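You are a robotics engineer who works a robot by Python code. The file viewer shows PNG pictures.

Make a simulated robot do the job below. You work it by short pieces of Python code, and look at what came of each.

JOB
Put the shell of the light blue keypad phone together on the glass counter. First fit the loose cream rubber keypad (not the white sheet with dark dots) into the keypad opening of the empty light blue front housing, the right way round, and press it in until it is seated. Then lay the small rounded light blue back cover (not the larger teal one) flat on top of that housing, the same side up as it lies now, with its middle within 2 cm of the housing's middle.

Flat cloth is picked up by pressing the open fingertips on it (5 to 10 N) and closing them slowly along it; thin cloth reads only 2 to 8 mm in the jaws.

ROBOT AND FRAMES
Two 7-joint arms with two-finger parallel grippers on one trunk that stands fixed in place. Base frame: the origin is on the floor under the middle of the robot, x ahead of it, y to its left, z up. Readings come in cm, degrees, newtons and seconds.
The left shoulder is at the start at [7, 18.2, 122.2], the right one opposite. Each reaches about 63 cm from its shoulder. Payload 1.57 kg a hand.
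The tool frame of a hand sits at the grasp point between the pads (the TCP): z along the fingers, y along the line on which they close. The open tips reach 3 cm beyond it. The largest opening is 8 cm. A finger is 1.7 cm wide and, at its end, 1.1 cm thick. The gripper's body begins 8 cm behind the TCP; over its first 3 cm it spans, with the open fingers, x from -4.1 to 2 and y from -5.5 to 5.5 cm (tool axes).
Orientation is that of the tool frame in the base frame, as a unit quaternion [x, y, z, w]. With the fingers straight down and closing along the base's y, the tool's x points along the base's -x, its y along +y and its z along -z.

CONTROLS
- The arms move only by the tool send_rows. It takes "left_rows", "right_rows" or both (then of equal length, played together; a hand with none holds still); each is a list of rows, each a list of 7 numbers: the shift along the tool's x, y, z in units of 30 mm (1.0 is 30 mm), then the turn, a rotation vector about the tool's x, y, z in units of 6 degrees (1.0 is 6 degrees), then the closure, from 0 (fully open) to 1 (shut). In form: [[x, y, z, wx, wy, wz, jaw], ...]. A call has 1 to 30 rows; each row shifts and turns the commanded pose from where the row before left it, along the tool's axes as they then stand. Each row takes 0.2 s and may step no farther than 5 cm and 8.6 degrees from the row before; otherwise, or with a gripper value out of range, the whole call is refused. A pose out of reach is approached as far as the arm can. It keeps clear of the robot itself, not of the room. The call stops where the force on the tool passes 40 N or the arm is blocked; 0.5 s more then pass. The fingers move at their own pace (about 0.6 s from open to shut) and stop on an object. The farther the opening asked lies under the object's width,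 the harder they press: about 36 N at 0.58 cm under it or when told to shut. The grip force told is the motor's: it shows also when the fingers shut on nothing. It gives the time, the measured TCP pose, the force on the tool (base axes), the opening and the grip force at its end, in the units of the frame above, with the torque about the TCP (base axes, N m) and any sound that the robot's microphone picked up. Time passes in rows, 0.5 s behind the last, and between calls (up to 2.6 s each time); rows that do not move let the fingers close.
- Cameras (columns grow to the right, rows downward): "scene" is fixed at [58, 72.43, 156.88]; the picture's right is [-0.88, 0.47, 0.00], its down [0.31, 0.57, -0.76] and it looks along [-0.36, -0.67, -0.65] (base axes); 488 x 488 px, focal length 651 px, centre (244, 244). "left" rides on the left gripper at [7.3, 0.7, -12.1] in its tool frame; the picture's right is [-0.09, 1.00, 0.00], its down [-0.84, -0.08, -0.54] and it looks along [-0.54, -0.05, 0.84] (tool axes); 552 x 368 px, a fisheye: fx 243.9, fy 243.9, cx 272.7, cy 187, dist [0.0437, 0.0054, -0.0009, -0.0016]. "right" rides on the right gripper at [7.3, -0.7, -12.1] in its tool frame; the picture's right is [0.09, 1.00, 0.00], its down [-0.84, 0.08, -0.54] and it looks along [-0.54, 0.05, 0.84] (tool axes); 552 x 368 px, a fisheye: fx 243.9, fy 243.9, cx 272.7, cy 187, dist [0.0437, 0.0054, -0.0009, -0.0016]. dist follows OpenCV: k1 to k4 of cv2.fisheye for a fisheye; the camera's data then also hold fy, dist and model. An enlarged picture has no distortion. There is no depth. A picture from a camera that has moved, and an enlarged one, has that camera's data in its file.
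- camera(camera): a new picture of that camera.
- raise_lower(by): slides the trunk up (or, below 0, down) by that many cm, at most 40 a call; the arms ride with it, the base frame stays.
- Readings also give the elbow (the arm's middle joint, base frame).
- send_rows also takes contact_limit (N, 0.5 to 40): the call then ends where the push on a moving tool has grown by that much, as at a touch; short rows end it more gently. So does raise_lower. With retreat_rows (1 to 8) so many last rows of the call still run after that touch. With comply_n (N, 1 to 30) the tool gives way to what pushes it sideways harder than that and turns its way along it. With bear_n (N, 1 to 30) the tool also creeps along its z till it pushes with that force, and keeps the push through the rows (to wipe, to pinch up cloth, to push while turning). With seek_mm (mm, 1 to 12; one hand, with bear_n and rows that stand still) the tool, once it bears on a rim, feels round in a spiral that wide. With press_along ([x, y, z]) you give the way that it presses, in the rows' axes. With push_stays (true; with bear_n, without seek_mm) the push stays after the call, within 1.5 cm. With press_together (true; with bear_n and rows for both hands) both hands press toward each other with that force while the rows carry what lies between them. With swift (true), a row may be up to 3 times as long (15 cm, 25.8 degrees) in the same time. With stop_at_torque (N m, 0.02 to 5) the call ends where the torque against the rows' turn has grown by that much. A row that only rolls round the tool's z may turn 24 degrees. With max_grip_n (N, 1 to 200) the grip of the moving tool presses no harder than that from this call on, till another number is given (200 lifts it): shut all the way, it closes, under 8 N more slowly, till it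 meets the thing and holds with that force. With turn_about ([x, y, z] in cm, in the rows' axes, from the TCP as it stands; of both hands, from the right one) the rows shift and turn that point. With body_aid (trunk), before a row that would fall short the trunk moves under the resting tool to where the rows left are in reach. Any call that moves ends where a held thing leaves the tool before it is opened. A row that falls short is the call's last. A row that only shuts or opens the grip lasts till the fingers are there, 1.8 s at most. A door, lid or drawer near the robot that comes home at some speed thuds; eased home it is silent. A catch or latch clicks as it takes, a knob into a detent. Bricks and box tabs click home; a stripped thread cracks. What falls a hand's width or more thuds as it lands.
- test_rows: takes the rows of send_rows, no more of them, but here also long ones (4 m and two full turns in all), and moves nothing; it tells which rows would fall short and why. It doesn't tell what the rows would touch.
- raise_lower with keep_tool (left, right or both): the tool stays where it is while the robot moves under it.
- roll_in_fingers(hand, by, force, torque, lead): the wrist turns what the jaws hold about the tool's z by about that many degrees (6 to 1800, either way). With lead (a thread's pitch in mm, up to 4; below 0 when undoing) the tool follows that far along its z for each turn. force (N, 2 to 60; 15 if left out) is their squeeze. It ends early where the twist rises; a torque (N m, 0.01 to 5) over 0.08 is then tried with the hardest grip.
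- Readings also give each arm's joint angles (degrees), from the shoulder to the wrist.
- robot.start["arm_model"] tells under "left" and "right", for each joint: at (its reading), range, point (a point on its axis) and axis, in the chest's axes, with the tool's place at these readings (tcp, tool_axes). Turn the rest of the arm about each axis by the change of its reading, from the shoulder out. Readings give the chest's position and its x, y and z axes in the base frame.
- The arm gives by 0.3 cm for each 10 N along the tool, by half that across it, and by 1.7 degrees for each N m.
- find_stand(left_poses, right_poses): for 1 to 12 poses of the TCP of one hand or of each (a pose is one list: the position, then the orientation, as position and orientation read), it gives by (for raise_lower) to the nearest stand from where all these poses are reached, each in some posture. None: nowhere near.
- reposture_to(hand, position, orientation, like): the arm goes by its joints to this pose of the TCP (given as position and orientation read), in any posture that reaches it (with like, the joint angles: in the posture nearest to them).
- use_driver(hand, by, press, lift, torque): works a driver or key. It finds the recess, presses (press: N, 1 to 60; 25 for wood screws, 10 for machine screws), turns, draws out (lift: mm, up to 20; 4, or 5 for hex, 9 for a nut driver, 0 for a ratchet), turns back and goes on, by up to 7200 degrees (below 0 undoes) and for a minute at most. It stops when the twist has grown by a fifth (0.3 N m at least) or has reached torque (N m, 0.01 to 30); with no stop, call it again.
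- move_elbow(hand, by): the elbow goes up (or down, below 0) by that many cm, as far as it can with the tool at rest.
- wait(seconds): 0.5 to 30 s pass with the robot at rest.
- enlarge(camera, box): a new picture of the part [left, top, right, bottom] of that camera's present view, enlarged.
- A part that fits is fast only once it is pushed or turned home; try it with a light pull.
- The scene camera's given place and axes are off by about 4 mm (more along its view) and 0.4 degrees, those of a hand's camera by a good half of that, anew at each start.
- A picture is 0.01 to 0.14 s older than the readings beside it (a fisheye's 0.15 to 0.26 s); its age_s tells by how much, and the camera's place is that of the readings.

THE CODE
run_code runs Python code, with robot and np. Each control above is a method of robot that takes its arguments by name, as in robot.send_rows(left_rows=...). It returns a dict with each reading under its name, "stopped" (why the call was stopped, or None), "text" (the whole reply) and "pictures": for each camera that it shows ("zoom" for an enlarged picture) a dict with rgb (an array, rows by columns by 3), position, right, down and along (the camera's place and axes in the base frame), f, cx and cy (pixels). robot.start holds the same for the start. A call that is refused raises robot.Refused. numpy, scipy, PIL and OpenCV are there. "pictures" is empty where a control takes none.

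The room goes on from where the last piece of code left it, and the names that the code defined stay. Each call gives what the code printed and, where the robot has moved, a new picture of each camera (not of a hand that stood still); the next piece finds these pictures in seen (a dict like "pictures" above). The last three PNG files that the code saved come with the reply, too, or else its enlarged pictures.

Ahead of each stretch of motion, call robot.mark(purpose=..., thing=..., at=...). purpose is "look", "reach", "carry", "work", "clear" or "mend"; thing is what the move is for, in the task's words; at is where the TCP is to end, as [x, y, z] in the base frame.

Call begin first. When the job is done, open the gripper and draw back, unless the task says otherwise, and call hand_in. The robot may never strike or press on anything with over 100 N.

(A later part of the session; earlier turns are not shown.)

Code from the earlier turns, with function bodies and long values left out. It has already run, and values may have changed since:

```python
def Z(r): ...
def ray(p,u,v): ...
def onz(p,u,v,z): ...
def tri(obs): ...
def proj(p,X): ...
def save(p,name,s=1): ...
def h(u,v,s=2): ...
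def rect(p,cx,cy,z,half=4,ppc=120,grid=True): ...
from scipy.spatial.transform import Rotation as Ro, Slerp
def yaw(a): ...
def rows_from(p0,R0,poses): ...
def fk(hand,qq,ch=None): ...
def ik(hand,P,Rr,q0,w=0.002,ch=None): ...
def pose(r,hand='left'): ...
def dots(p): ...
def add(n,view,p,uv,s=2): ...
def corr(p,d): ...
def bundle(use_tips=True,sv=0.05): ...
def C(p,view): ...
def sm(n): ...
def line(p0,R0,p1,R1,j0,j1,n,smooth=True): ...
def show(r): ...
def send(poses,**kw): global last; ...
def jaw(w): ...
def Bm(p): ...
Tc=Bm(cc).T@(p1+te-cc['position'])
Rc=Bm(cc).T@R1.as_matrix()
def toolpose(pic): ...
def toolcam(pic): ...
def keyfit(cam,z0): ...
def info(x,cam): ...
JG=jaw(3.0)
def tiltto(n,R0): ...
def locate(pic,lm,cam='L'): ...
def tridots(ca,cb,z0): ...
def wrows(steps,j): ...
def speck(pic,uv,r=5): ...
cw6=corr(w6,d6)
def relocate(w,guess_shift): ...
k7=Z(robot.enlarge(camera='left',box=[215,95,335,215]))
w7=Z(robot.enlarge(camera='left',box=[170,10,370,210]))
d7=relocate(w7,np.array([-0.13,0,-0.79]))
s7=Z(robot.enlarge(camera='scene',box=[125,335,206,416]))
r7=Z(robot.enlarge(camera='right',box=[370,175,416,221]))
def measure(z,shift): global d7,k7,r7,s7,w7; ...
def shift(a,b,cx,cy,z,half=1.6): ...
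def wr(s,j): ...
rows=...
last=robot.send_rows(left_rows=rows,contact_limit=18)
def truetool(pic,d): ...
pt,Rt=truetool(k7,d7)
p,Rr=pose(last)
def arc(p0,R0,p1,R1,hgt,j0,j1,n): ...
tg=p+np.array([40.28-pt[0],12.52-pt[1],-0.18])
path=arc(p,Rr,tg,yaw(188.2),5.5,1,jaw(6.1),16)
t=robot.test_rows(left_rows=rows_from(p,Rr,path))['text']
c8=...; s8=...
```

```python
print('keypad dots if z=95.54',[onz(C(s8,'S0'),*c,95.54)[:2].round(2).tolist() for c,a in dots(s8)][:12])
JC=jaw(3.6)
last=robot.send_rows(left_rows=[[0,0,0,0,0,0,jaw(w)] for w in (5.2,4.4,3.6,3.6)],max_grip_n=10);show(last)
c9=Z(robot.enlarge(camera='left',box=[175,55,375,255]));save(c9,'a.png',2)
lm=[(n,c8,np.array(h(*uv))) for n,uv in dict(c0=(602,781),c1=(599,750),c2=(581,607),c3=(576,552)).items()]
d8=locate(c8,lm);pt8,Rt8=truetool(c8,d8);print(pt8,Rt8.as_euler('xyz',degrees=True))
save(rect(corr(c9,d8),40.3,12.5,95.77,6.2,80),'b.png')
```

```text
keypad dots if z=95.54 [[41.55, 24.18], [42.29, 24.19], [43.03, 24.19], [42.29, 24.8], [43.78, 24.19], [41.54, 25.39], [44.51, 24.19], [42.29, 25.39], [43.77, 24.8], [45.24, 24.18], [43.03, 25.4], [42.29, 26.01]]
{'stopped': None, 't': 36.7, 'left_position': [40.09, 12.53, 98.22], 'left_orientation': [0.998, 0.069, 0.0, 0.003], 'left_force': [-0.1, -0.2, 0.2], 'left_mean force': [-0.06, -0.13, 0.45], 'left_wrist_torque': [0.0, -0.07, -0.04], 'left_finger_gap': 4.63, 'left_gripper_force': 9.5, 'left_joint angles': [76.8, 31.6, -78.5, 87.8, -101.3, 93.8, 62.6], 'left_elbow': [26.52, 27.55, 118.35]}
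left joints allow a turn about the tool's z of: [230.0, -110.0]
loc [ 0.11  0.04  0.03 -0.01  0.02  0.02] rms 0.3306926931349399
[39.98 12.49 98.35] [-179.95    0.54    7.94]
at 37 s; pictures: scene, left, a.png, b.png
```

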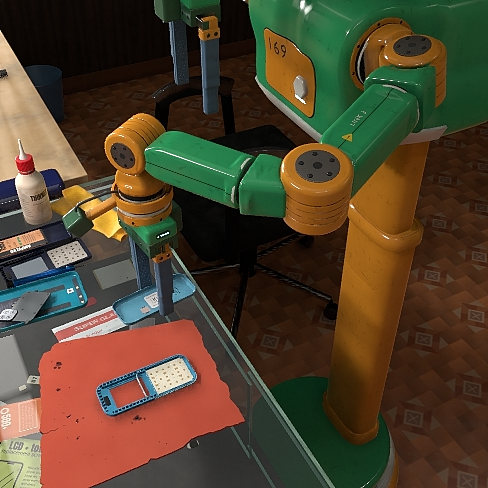

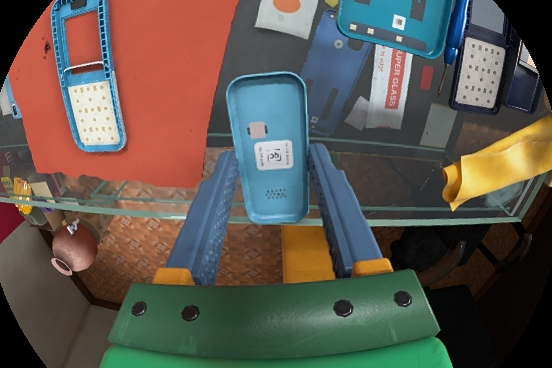

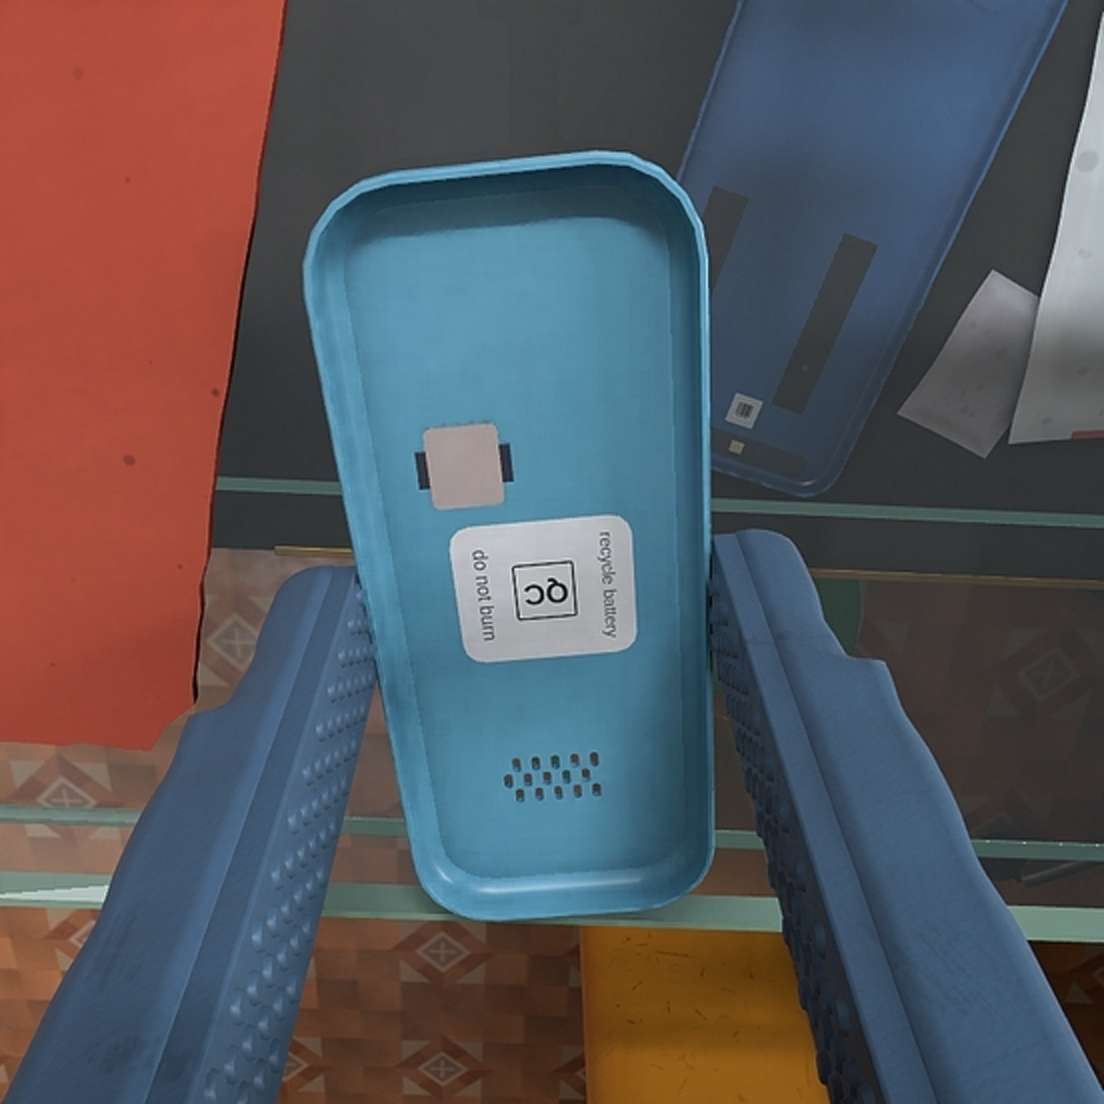

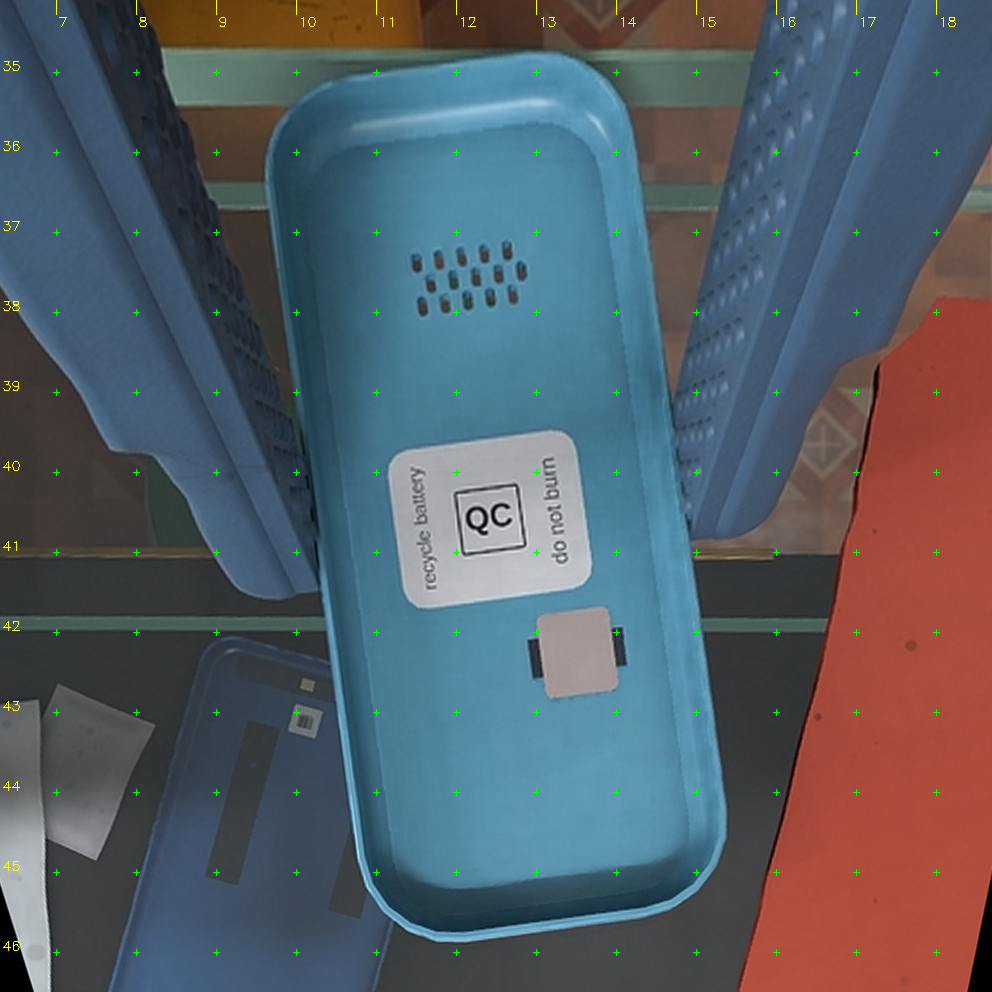

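```python
tc=toolcam(c9)
e=[onz(tc,*h(*uv),2.52) for uv in [(490,159),(565,916),(340,480),(710,480),(402,820),(713,820)]];print(np.array(e))
off=np.array([(e[0][0]+e[1][0])/2,(e[2][1]+e[3][1])/2]);print(off)
p,Rr=pose(last)
tg=np.array([46.26-off[0],25.40-0.03,p[2]+1.4])
path=arc(p,Rr,tg,yaw(179.9),4.2,JC,JC,16)
t=robot.test_rows(left_rows=rows_from(p,Rr,path))['text'];print(t)
if 'every row' in t:
    robot.mark(purpose='carry',thing='small rounded light blue back cover',at=[round(float(tg[0]),1),25.4,99.0])
    send(path)
    w9=Z(robot.enlarge(camera='left',box=[170,10,370,210]));c10=Z(robot.enlarge(camera='left',box=[175,55,375,255]))
    s9=Z(robot.enlarge(camera='scene',box=[90,335,205,440]));r9=Z(robot.enlarge(camera='right',box=[370,175,416,221]))
    save(w9,'a.png',2);save(s9,'b.png',2);save(r9,'c.png',1.5)
```

```text
[[ 5.67 -0.03  2.52]
 [-5.26 -0.08  2.52]
 [ 2.22 -2.33  2.52]
 [ 1.8   2.31  2.52]
 [-3.14 -2.38  2.52]
 [-3.56  2.29  2.52]]
[ 0.2  -0.01]
every row is in reach
{'stopped': None, 't': 40.6, 'left_position': [46.11, 25.43, 99.79], 'left_orientation': [1.0, 0.001, -0.005, -0.003], 'left_force': [0.0, -0.2, 0.0], 'left_wrist_torque': [-0.04, 0.01, -0.03], 'left_finger_gap': 4.63, 'left_gripper_force': 9.6, 'left_joint angles': [82.2, 35.1, -77.4, 53.1, -100.2, 93.0, 17.3], 'left_elbow': [25.7, 29.09, 120.16]}
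left joints allow a turn about the tool's z of: [190.0, -150.0]
at 41 s; pictures: scene, left, a.png, b.png, c.png
```

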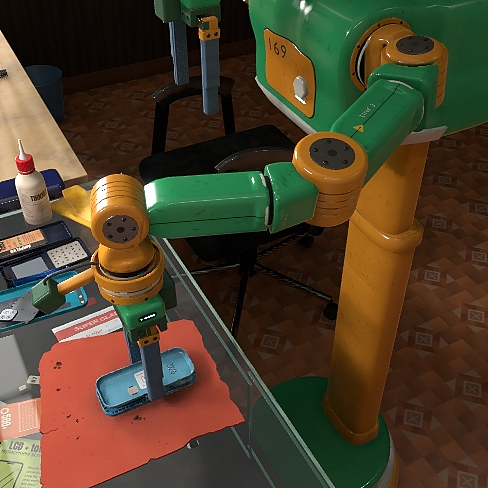

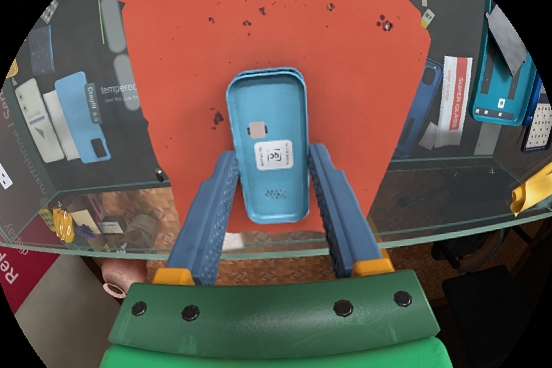

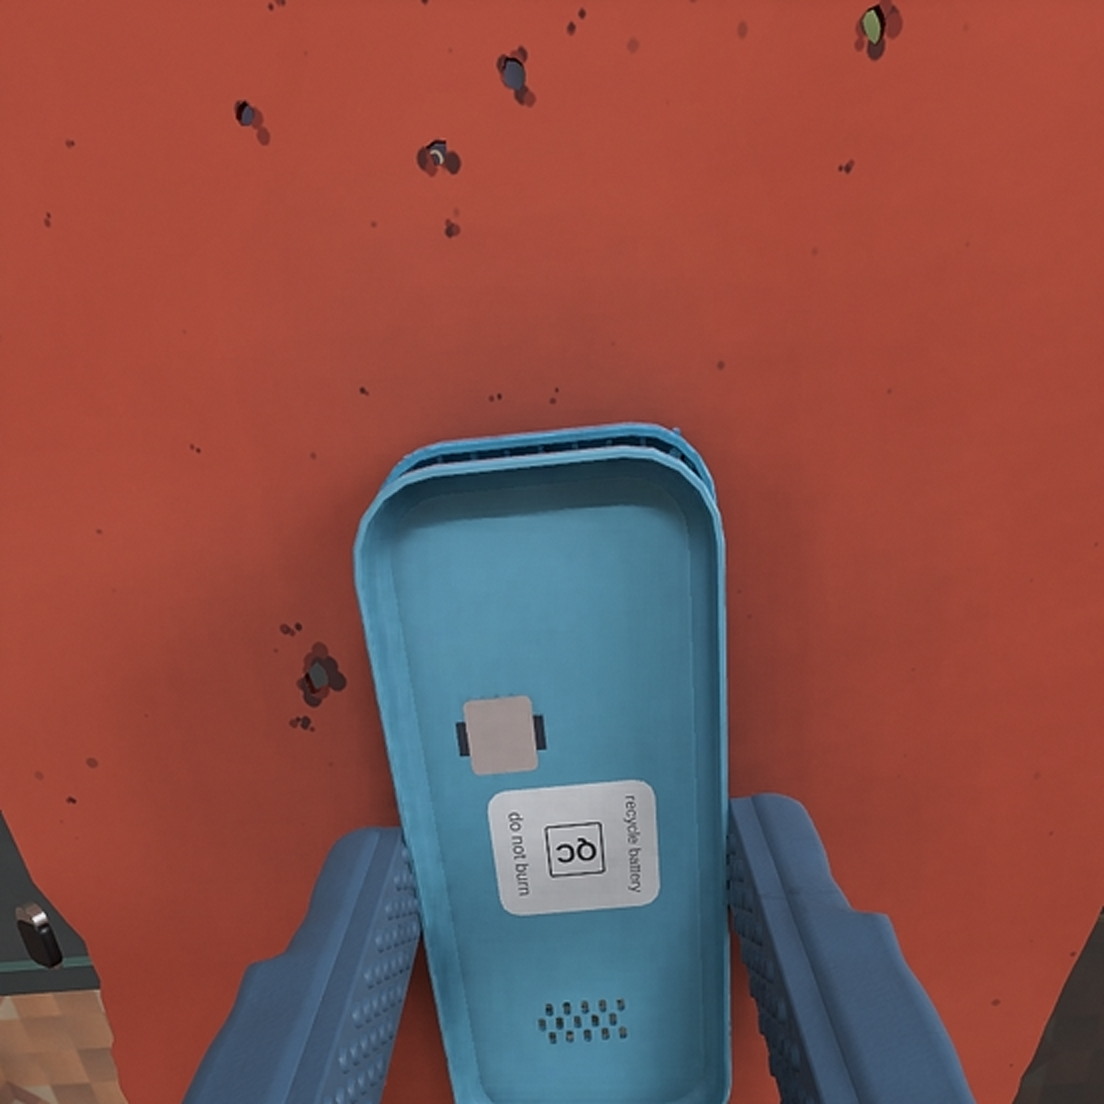

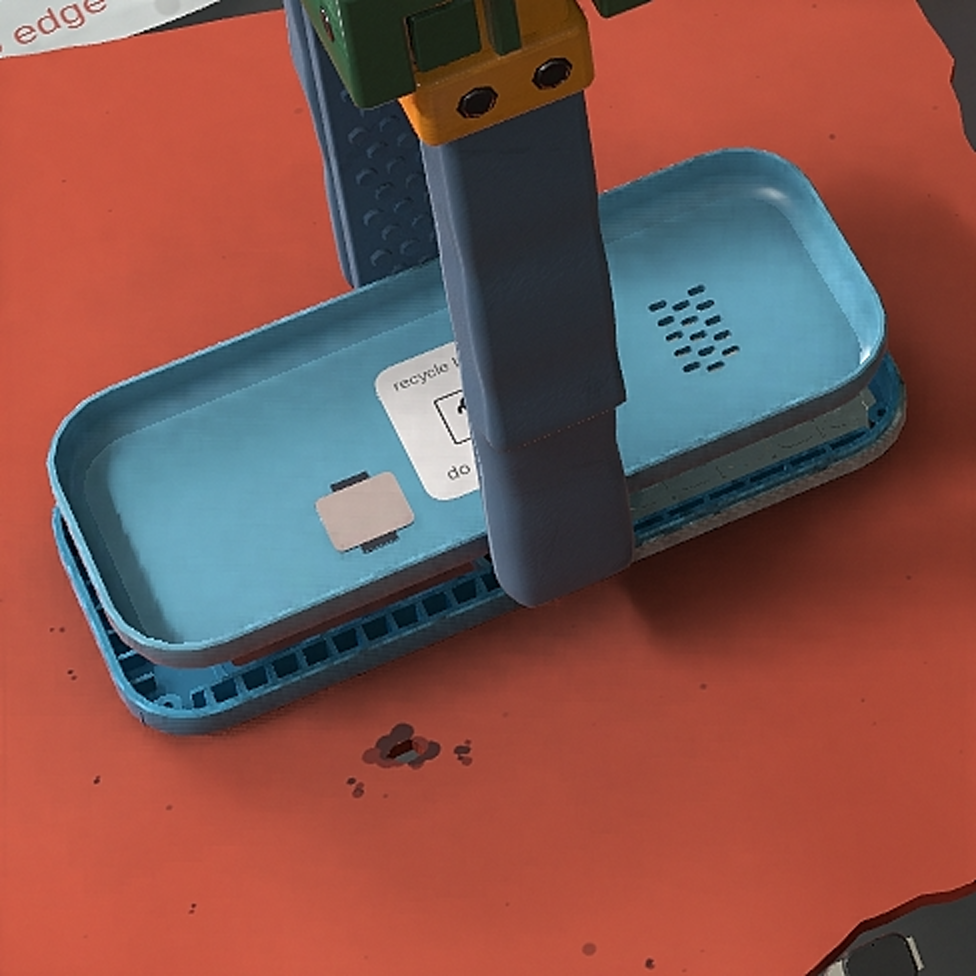

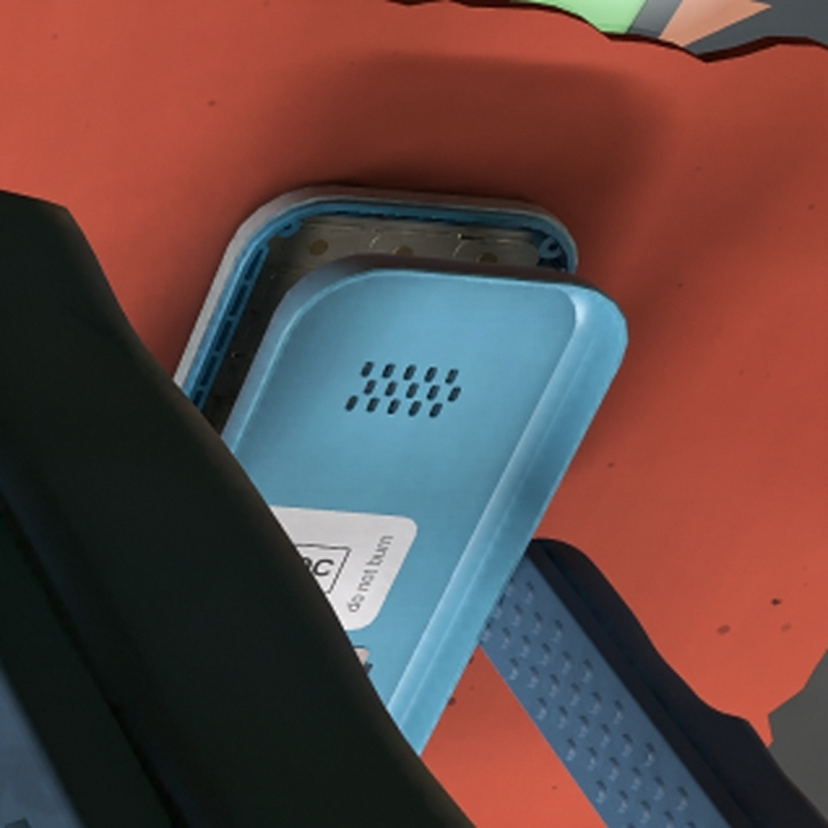

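```python
lm=[(n,w9,speck(w9,h(*uv),2)) for n,uv in dict(s2=(92,762),s3=(363,391),s4=(720,365),s5=(313,455),s6=(99,531),s7=(995,1002),F=(71,800),H=(298,627)).items()]
d9=locate(w9,lm);pt9,Rt9=truetool(w9,d9);print(pt9,Rt9.as_euler('xyz',degrees=True))
ctr=pt9+Rt9.apply([0.2,-0.03,3.2]);print('cover bottom centre',ctr)
print(tri([(corr(w9,d9),*h(623,1033)),(C(s9,'S0'),*h(696,290))]),tri([(corr(w9,d9),*h(601,822)),(C(s9,'S0'),*h(434,398))]))
zr_=float(pt9[2]-2.52)
save(np.hstack([rect(corr(c10,d9),46.3,25.4,zr_,6.2,70),rect(C(s9,'S0'),46.3,25.4,zr_,6.2,70)]),'a.png')
```

```text
loc [-0.03  0.1   0.   -0.08  0.04 -0.07] rms 0.16002317650630982
[46.14 25.42 99.84] [-179.62    0.52    0.14]
cover bottom centre [46.31 25.47 96.64]
(array([42.78, 24.86, 96.66]), [0.01, 0.01]) (array([46.66, 24.94, 96.66]), [0.02, 0.02])
at 41 s; pictures: a.png
```

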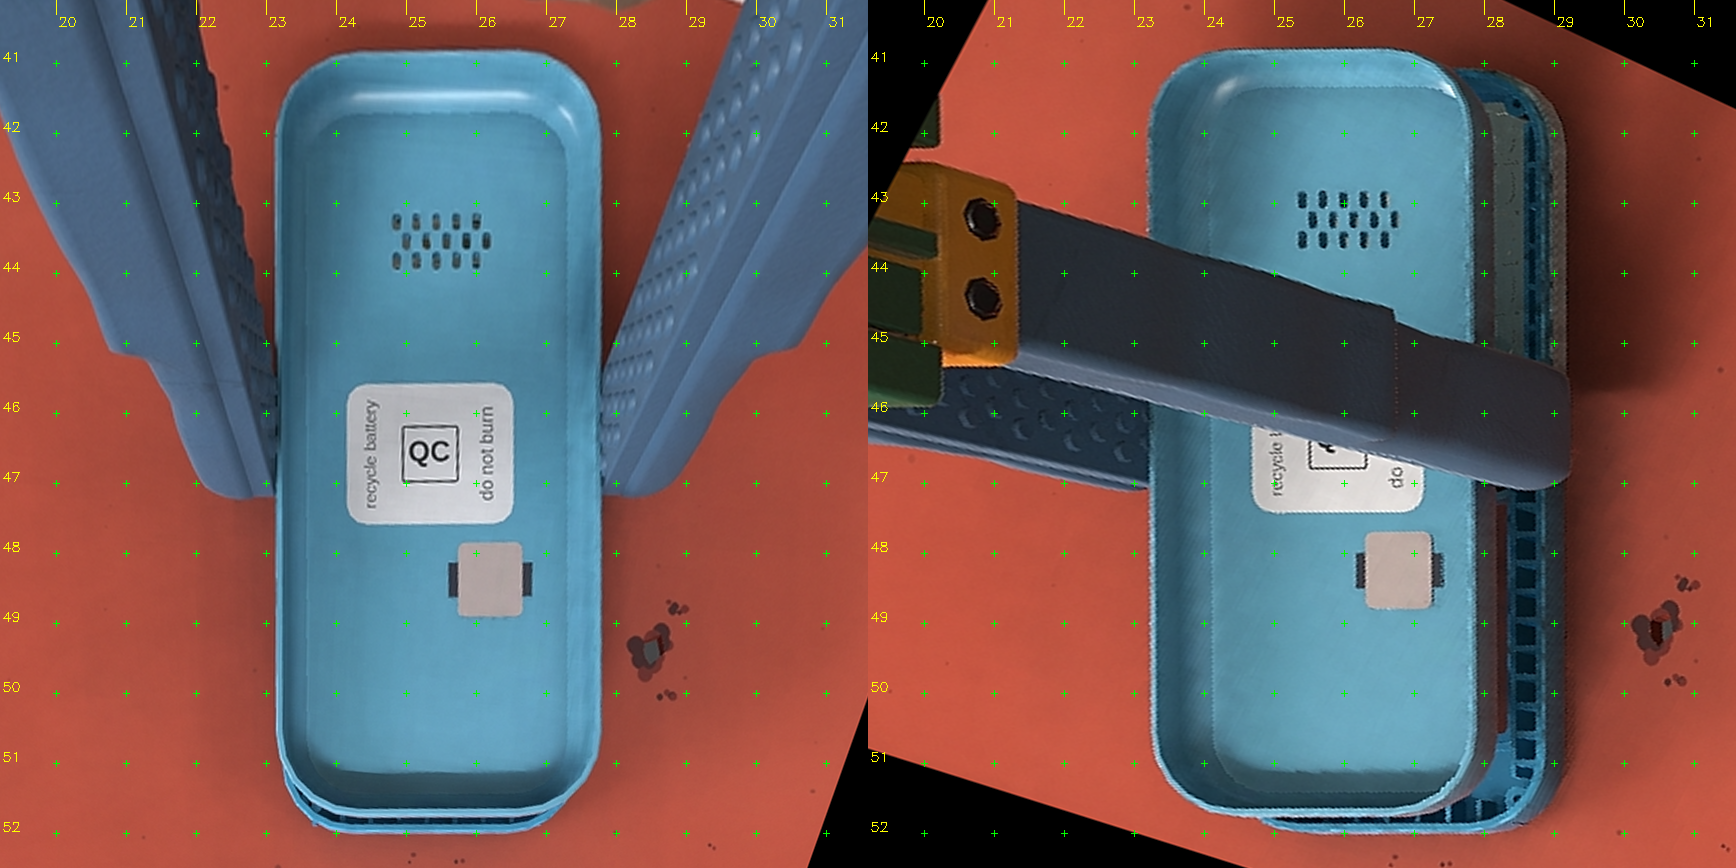

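```python
last=robot.send_rows(left_rows=wrows([(0,-0.02,-0.15),(-0.01,-0.03,-0.2),(0,-0.01,-0.15),(0,0,-0.1)]+[(0,0,-0.05)]*14,JC),contact_limit=2.5);show(last)
w9=Z(robot.enlarge(camera='left',box=[170,10,370,210]))
s9=Z(robot.enlarge(camera='scene',box=[90,335,205,440]));r9=Z(robot.enlarge(camera='right',box=[370,175,416,221]))
save(w9,'a.png',2);save(s9,'b.png',2);save(r9,'c.png',1.5)
```

```text
{'stopped': "stopped in row 8 (left hand): the force on the tool changed by as much as was asked; the commanded pose now lies on the row's line, as far along as the tool got", 't': 42.8, 'left_position': [46.0, 25.24, 99.03], 'left_orientation': [1.0, -0.002, -0.002, -0.001], 'left_force': [0.5, 0.2, 2.2], 'left_wrist_torque': [-0.02, -0.04, 0.04], 'left_finger_gap': 4.63, 'left_gripper_force': 9.3, 'left_joint angles': [81.2, 35.2, -77.5, 53.7, -100.3, 91.9, 17.3], 'left_elbow': [26.22, 29.11, 120.29]}
left joints allow a turn about the tool's z of: [190.0, -150.0]
stopped in row 8 (left hand): the force on the tool changed by as much as was asked; the commanded pose now lies on the row's line, as far along as the tool got
at 43 s; pictures: scene, left, a.png, b.png, c.png
```

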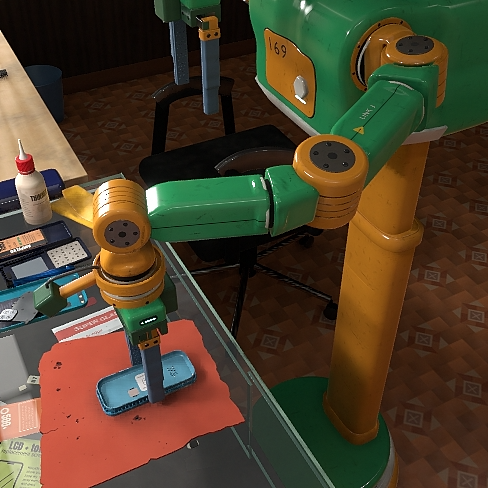

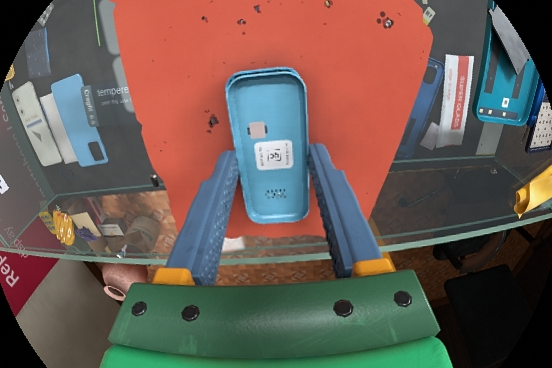

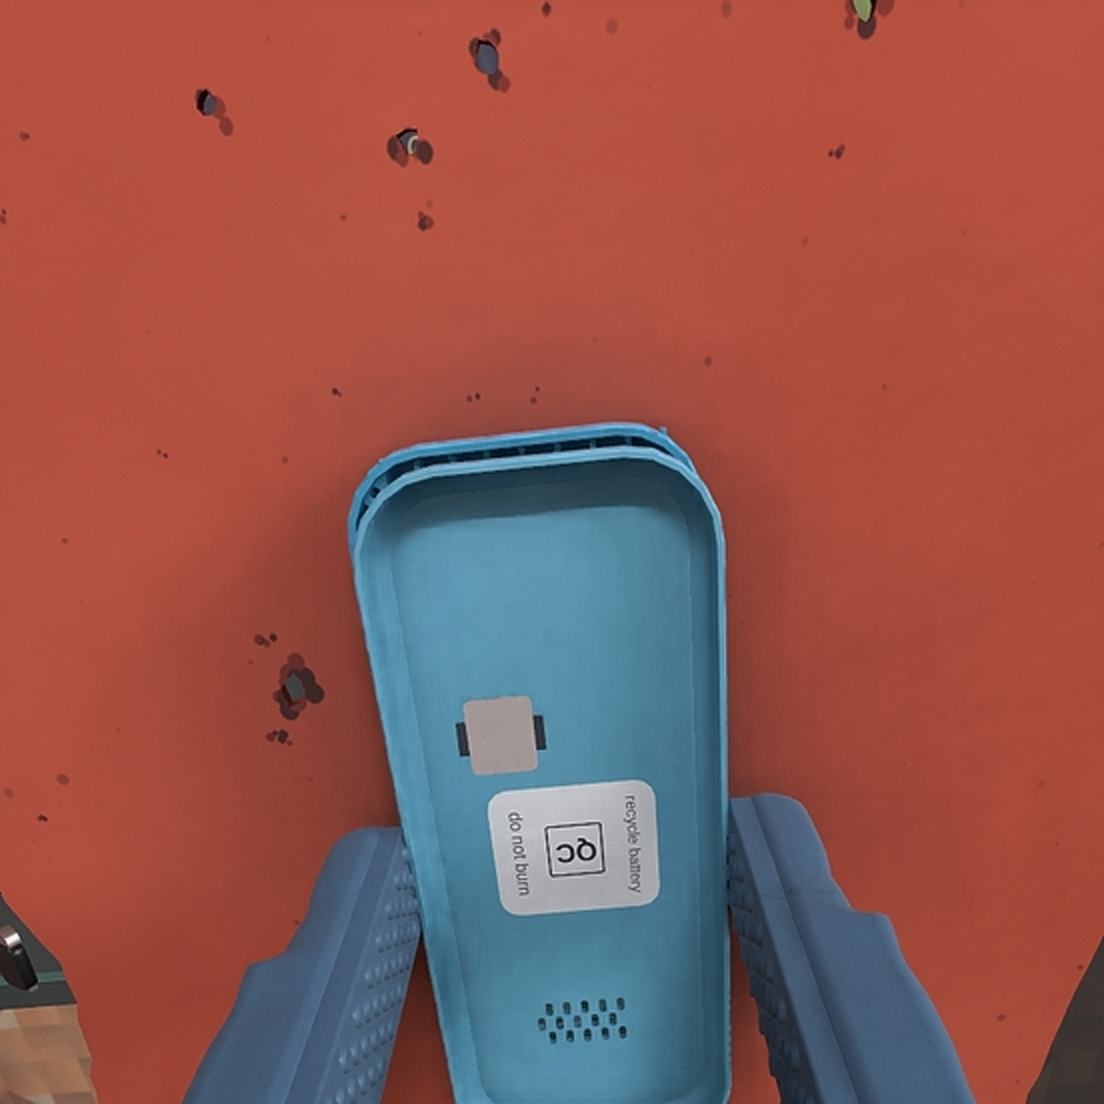

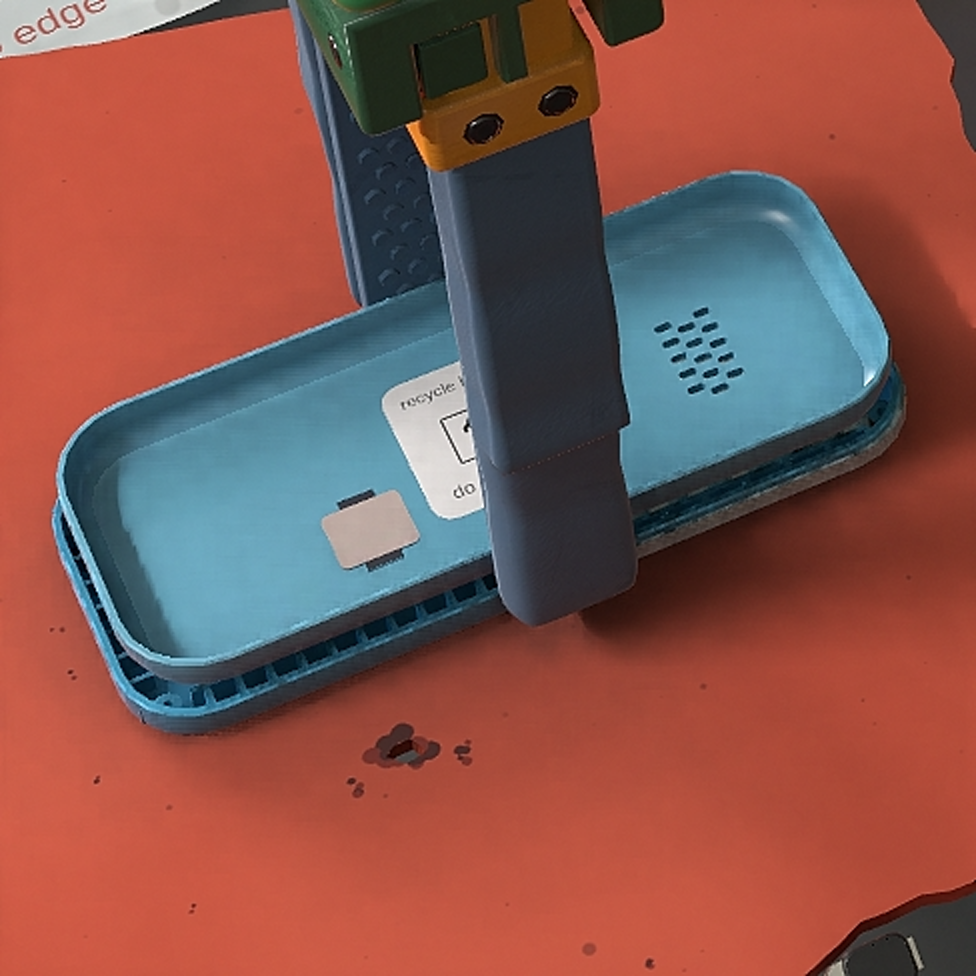

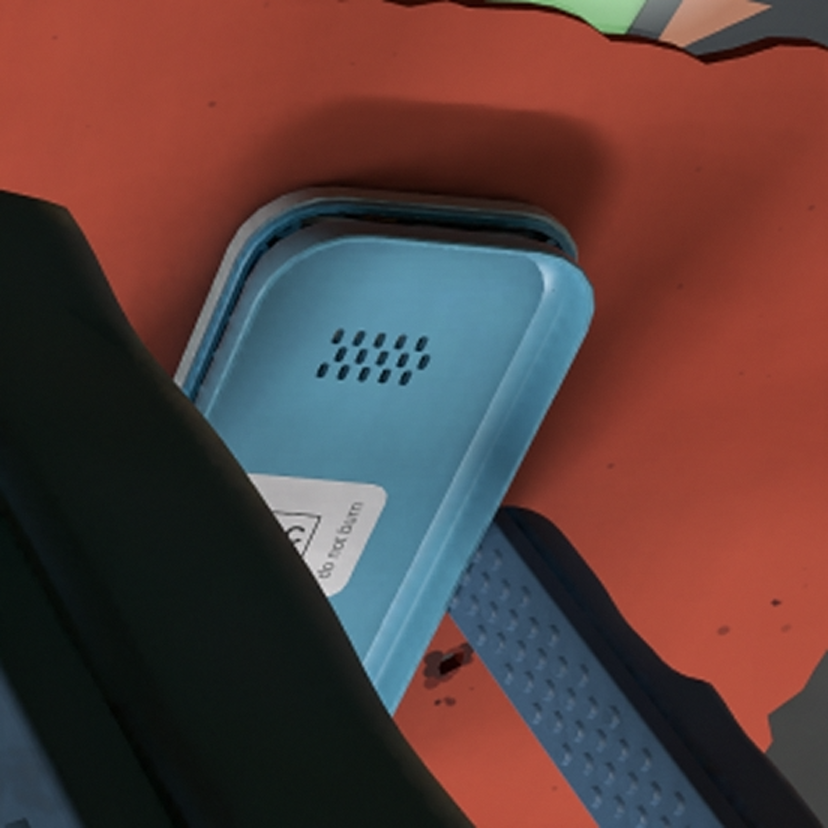

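```python
p,Rr=pose(last)
end=np.array([38.0,25.0,110.0])
robot.mark(purpose='clear',thing='small rounded light blue back cover',at=end.tolist())
path=[(p,Rr,jaw(5.2)),(p,Rr,jaw(6.0))]
a=p+[0,0,6]
for s in sm(9): path.append(((1-s)**2*p+2*s*(1-s)*a+s*s*end,Rr,float(jaw(6.0)*max(0,1-3*s))))
send(path)
wf=Z(robot.enlarge(camera='left',box=[205,0,345,140]))
sf=Z(robot.enlarge(camera='scene',box=[90,335,205,440]));rf=Z(robot.enlarge(camera='right',box=[370,175,416,221]))
save(wf,'a.png',2);save(sf,'b.png',2);save(rf,'c.png',1.5)
```

```text
{'stopped': None, 't': 45.7, 'left_position': [37.96, 24.98, 110.21], 'left_orientation': [1.0, -0.002, -0.001, -0.002], 'left_force': [0.9, -0.2, 0.6], 'left_wrist_torque': [-0.01, 0.01, 0.01], 'left_finger_gap': 8.01, 'left_gripper_force': 0.0, 'left_joint angles': [101.4, 54.9, -83.3, 91.2, -83.1, 106.1, 37.4], 'left_elbow': [21.18, 34.73, 125.7]}
left joints allow a turn about the tool's z of: [210.0, -130.0]
at 46 s; pictures: scene, left, a.png, b.png, c.png
```

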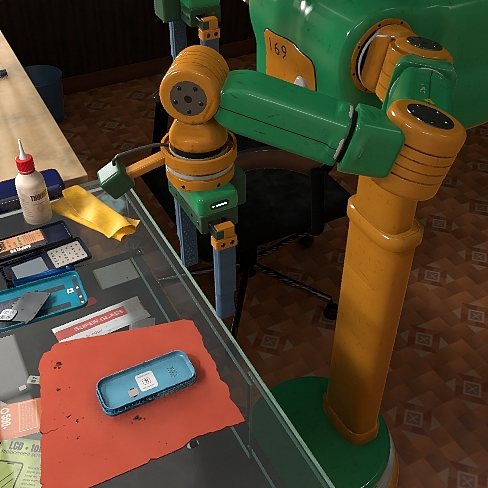

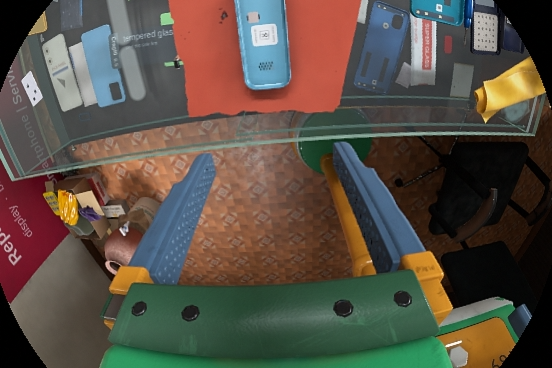

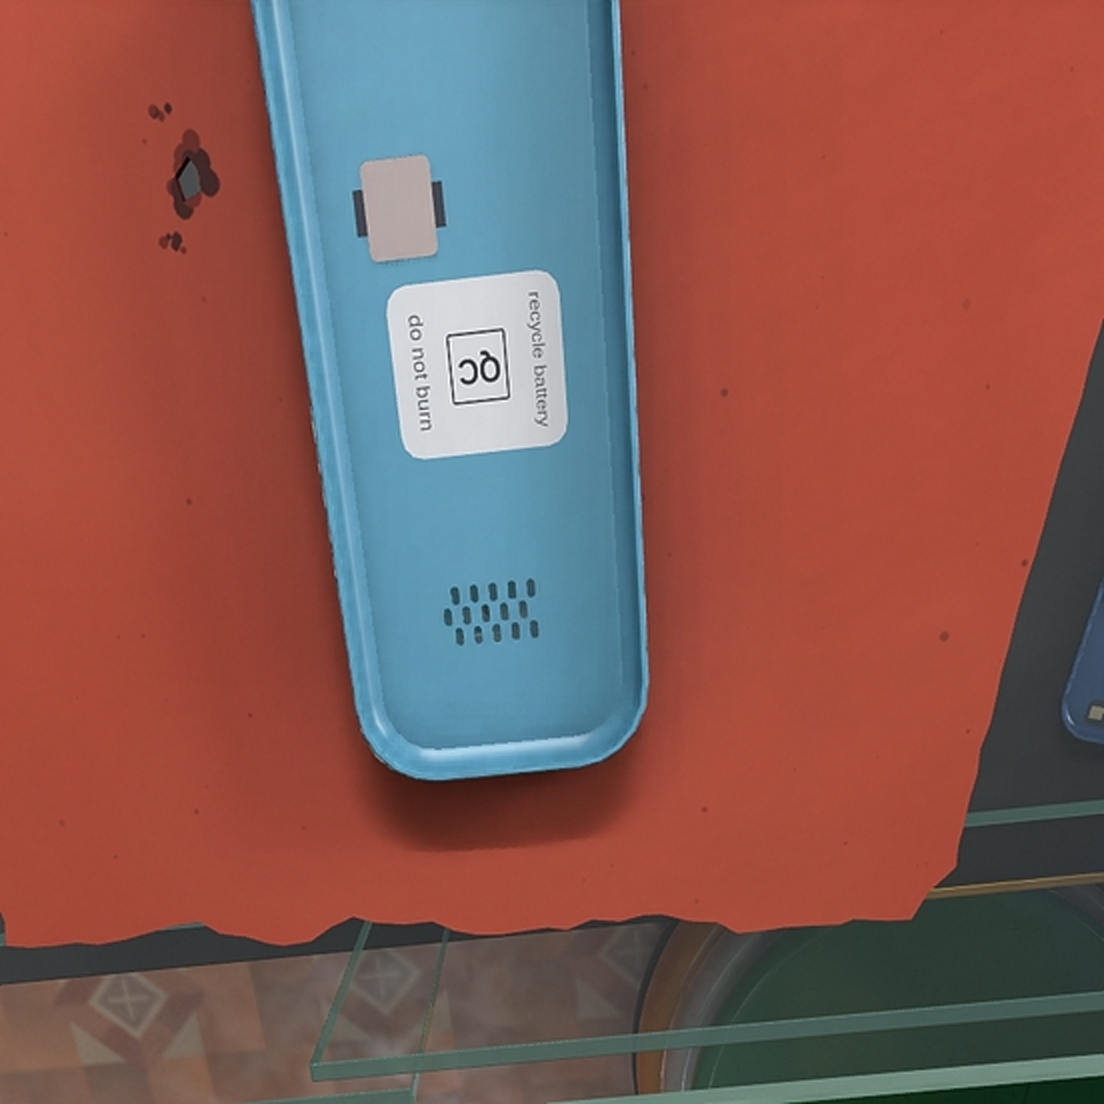

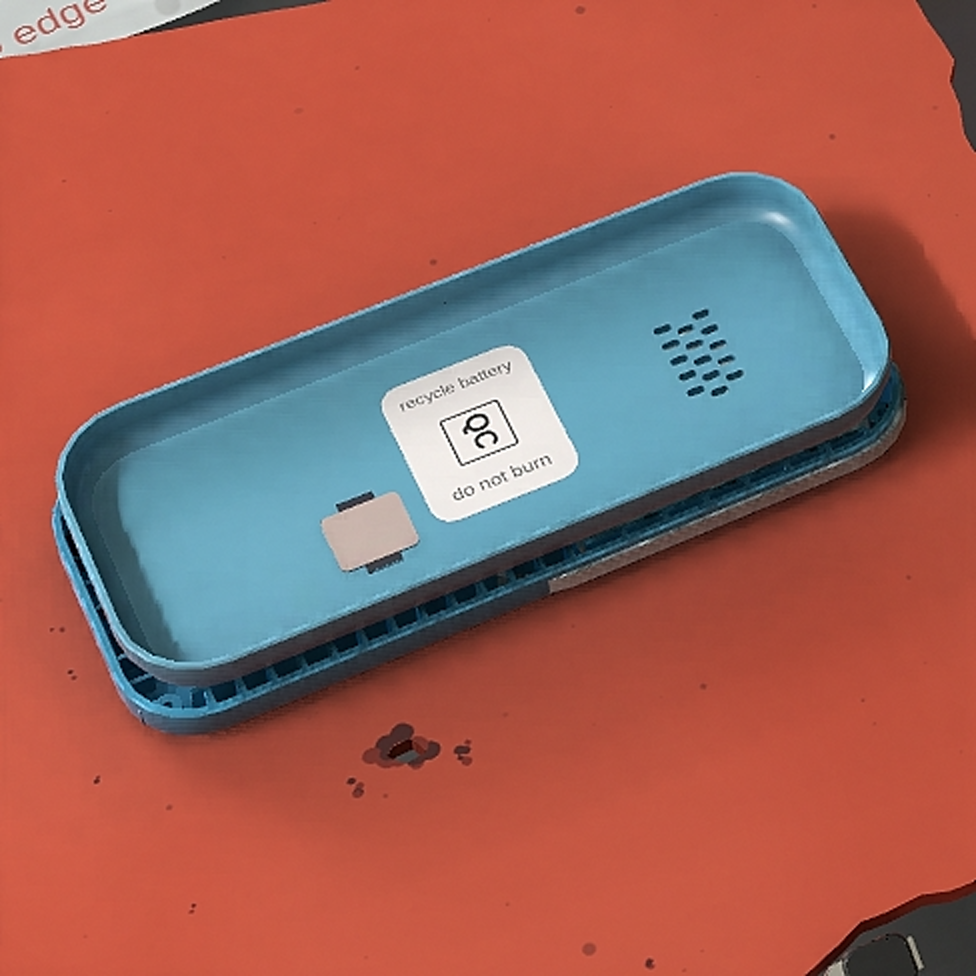

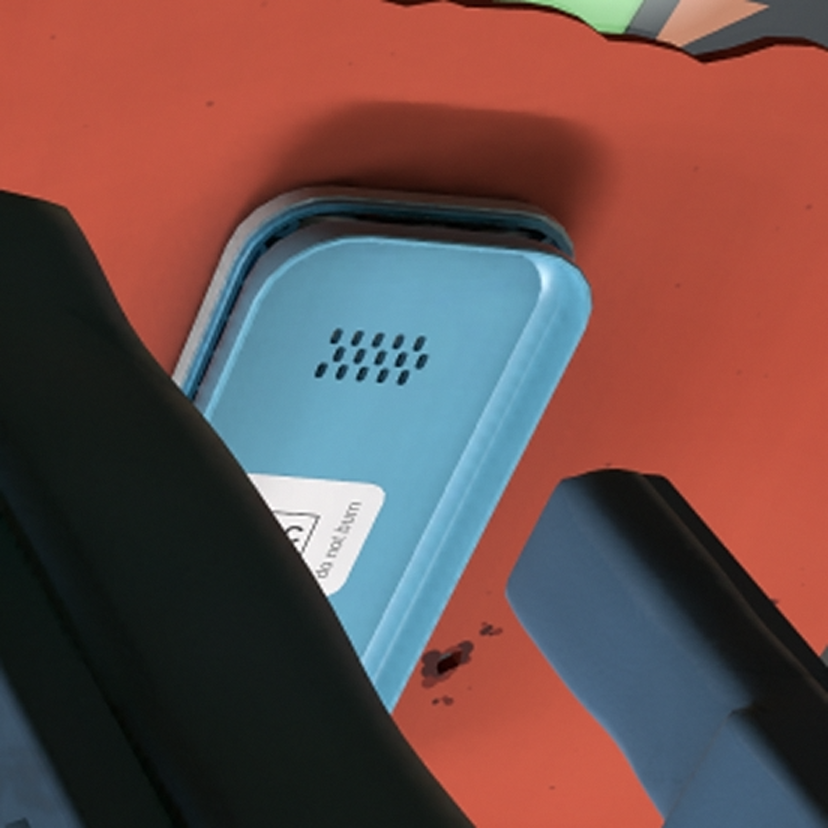

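```python
lm=[(n,wf,speck(wf,h(*uv),2)) for n,uv in dict(A=(704,809),C=(724,392),D=(189,501),H=(168,108),s7=(944,636)).items()]
df=locate(wf,lm);a=corr(wf,df);b=C(sf,'S0')
for u,v in [((534,629),(700,314)),((460,636),(719,391)),((503,328),(440,417)),((454,404),(519,445)),((399,208),(370,531))]: print(tri([(a,*h(*u)),(b,*h(*v))]))
save(np.hstack([rect(b,46.3,25.4,96.58,6.2,60),rect(C(s8,'S0'),46.3,25.4,95.82,6.2,60)]),'a.png')
```

```text
loc [-0.18 -0.03 -0.01  0.03 -0.1  -0.1 ] rms 0.15332350237152315
(array([42.72, 24.74, 95.97]), [0.01, 0.01])
(array([42.83, 25.92, 95.72]), [0.13, 0.13])
(array([46.59, 24.8 , 96.07]), [0.01, 0.01])
(array([45.77, 25.63, 95.91]), [0.01, 0.01])
(array([48.08, 26.1 , 96.  ]), [0.01, 0.01])
at 46 s; pictures: a.png
```

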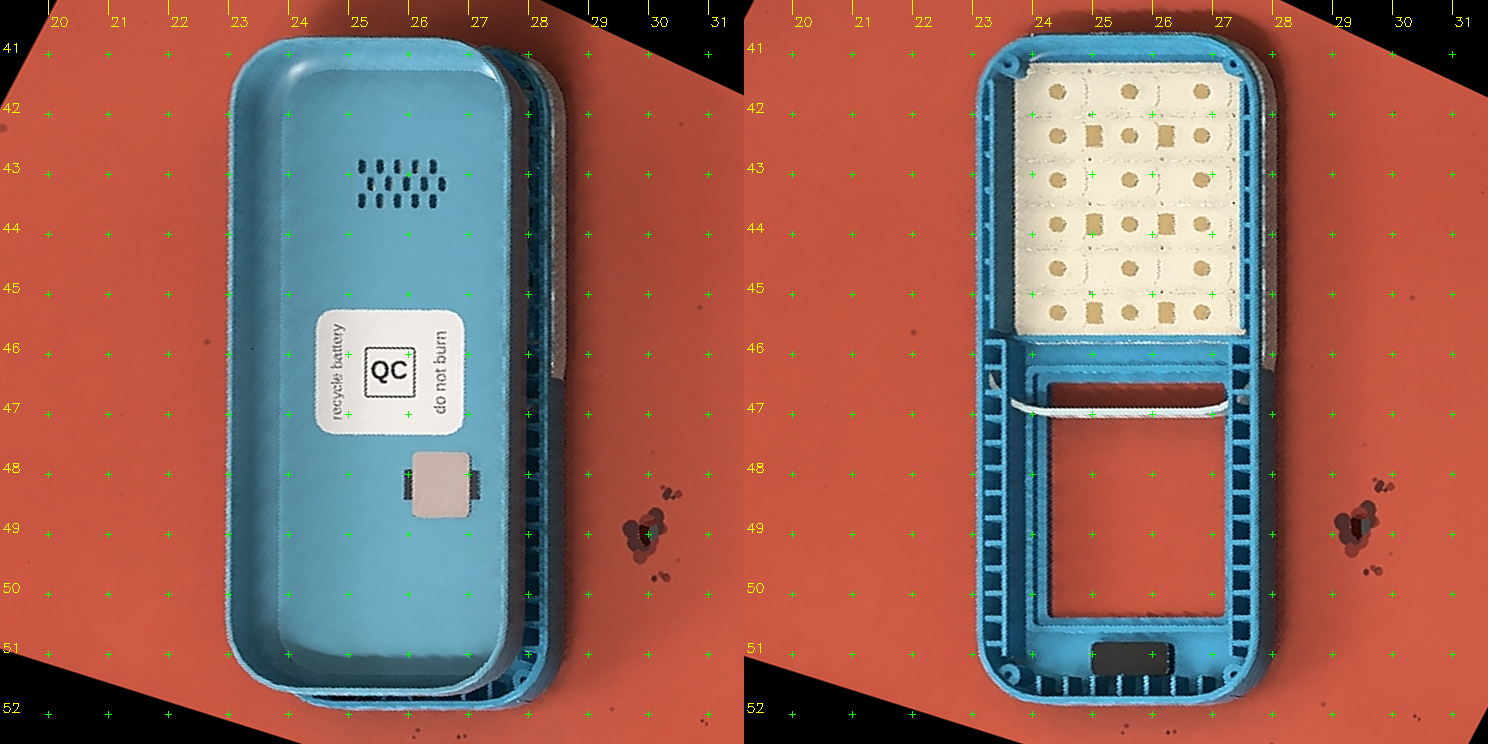

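Request:
hand_in()

```text
Handed in.
```

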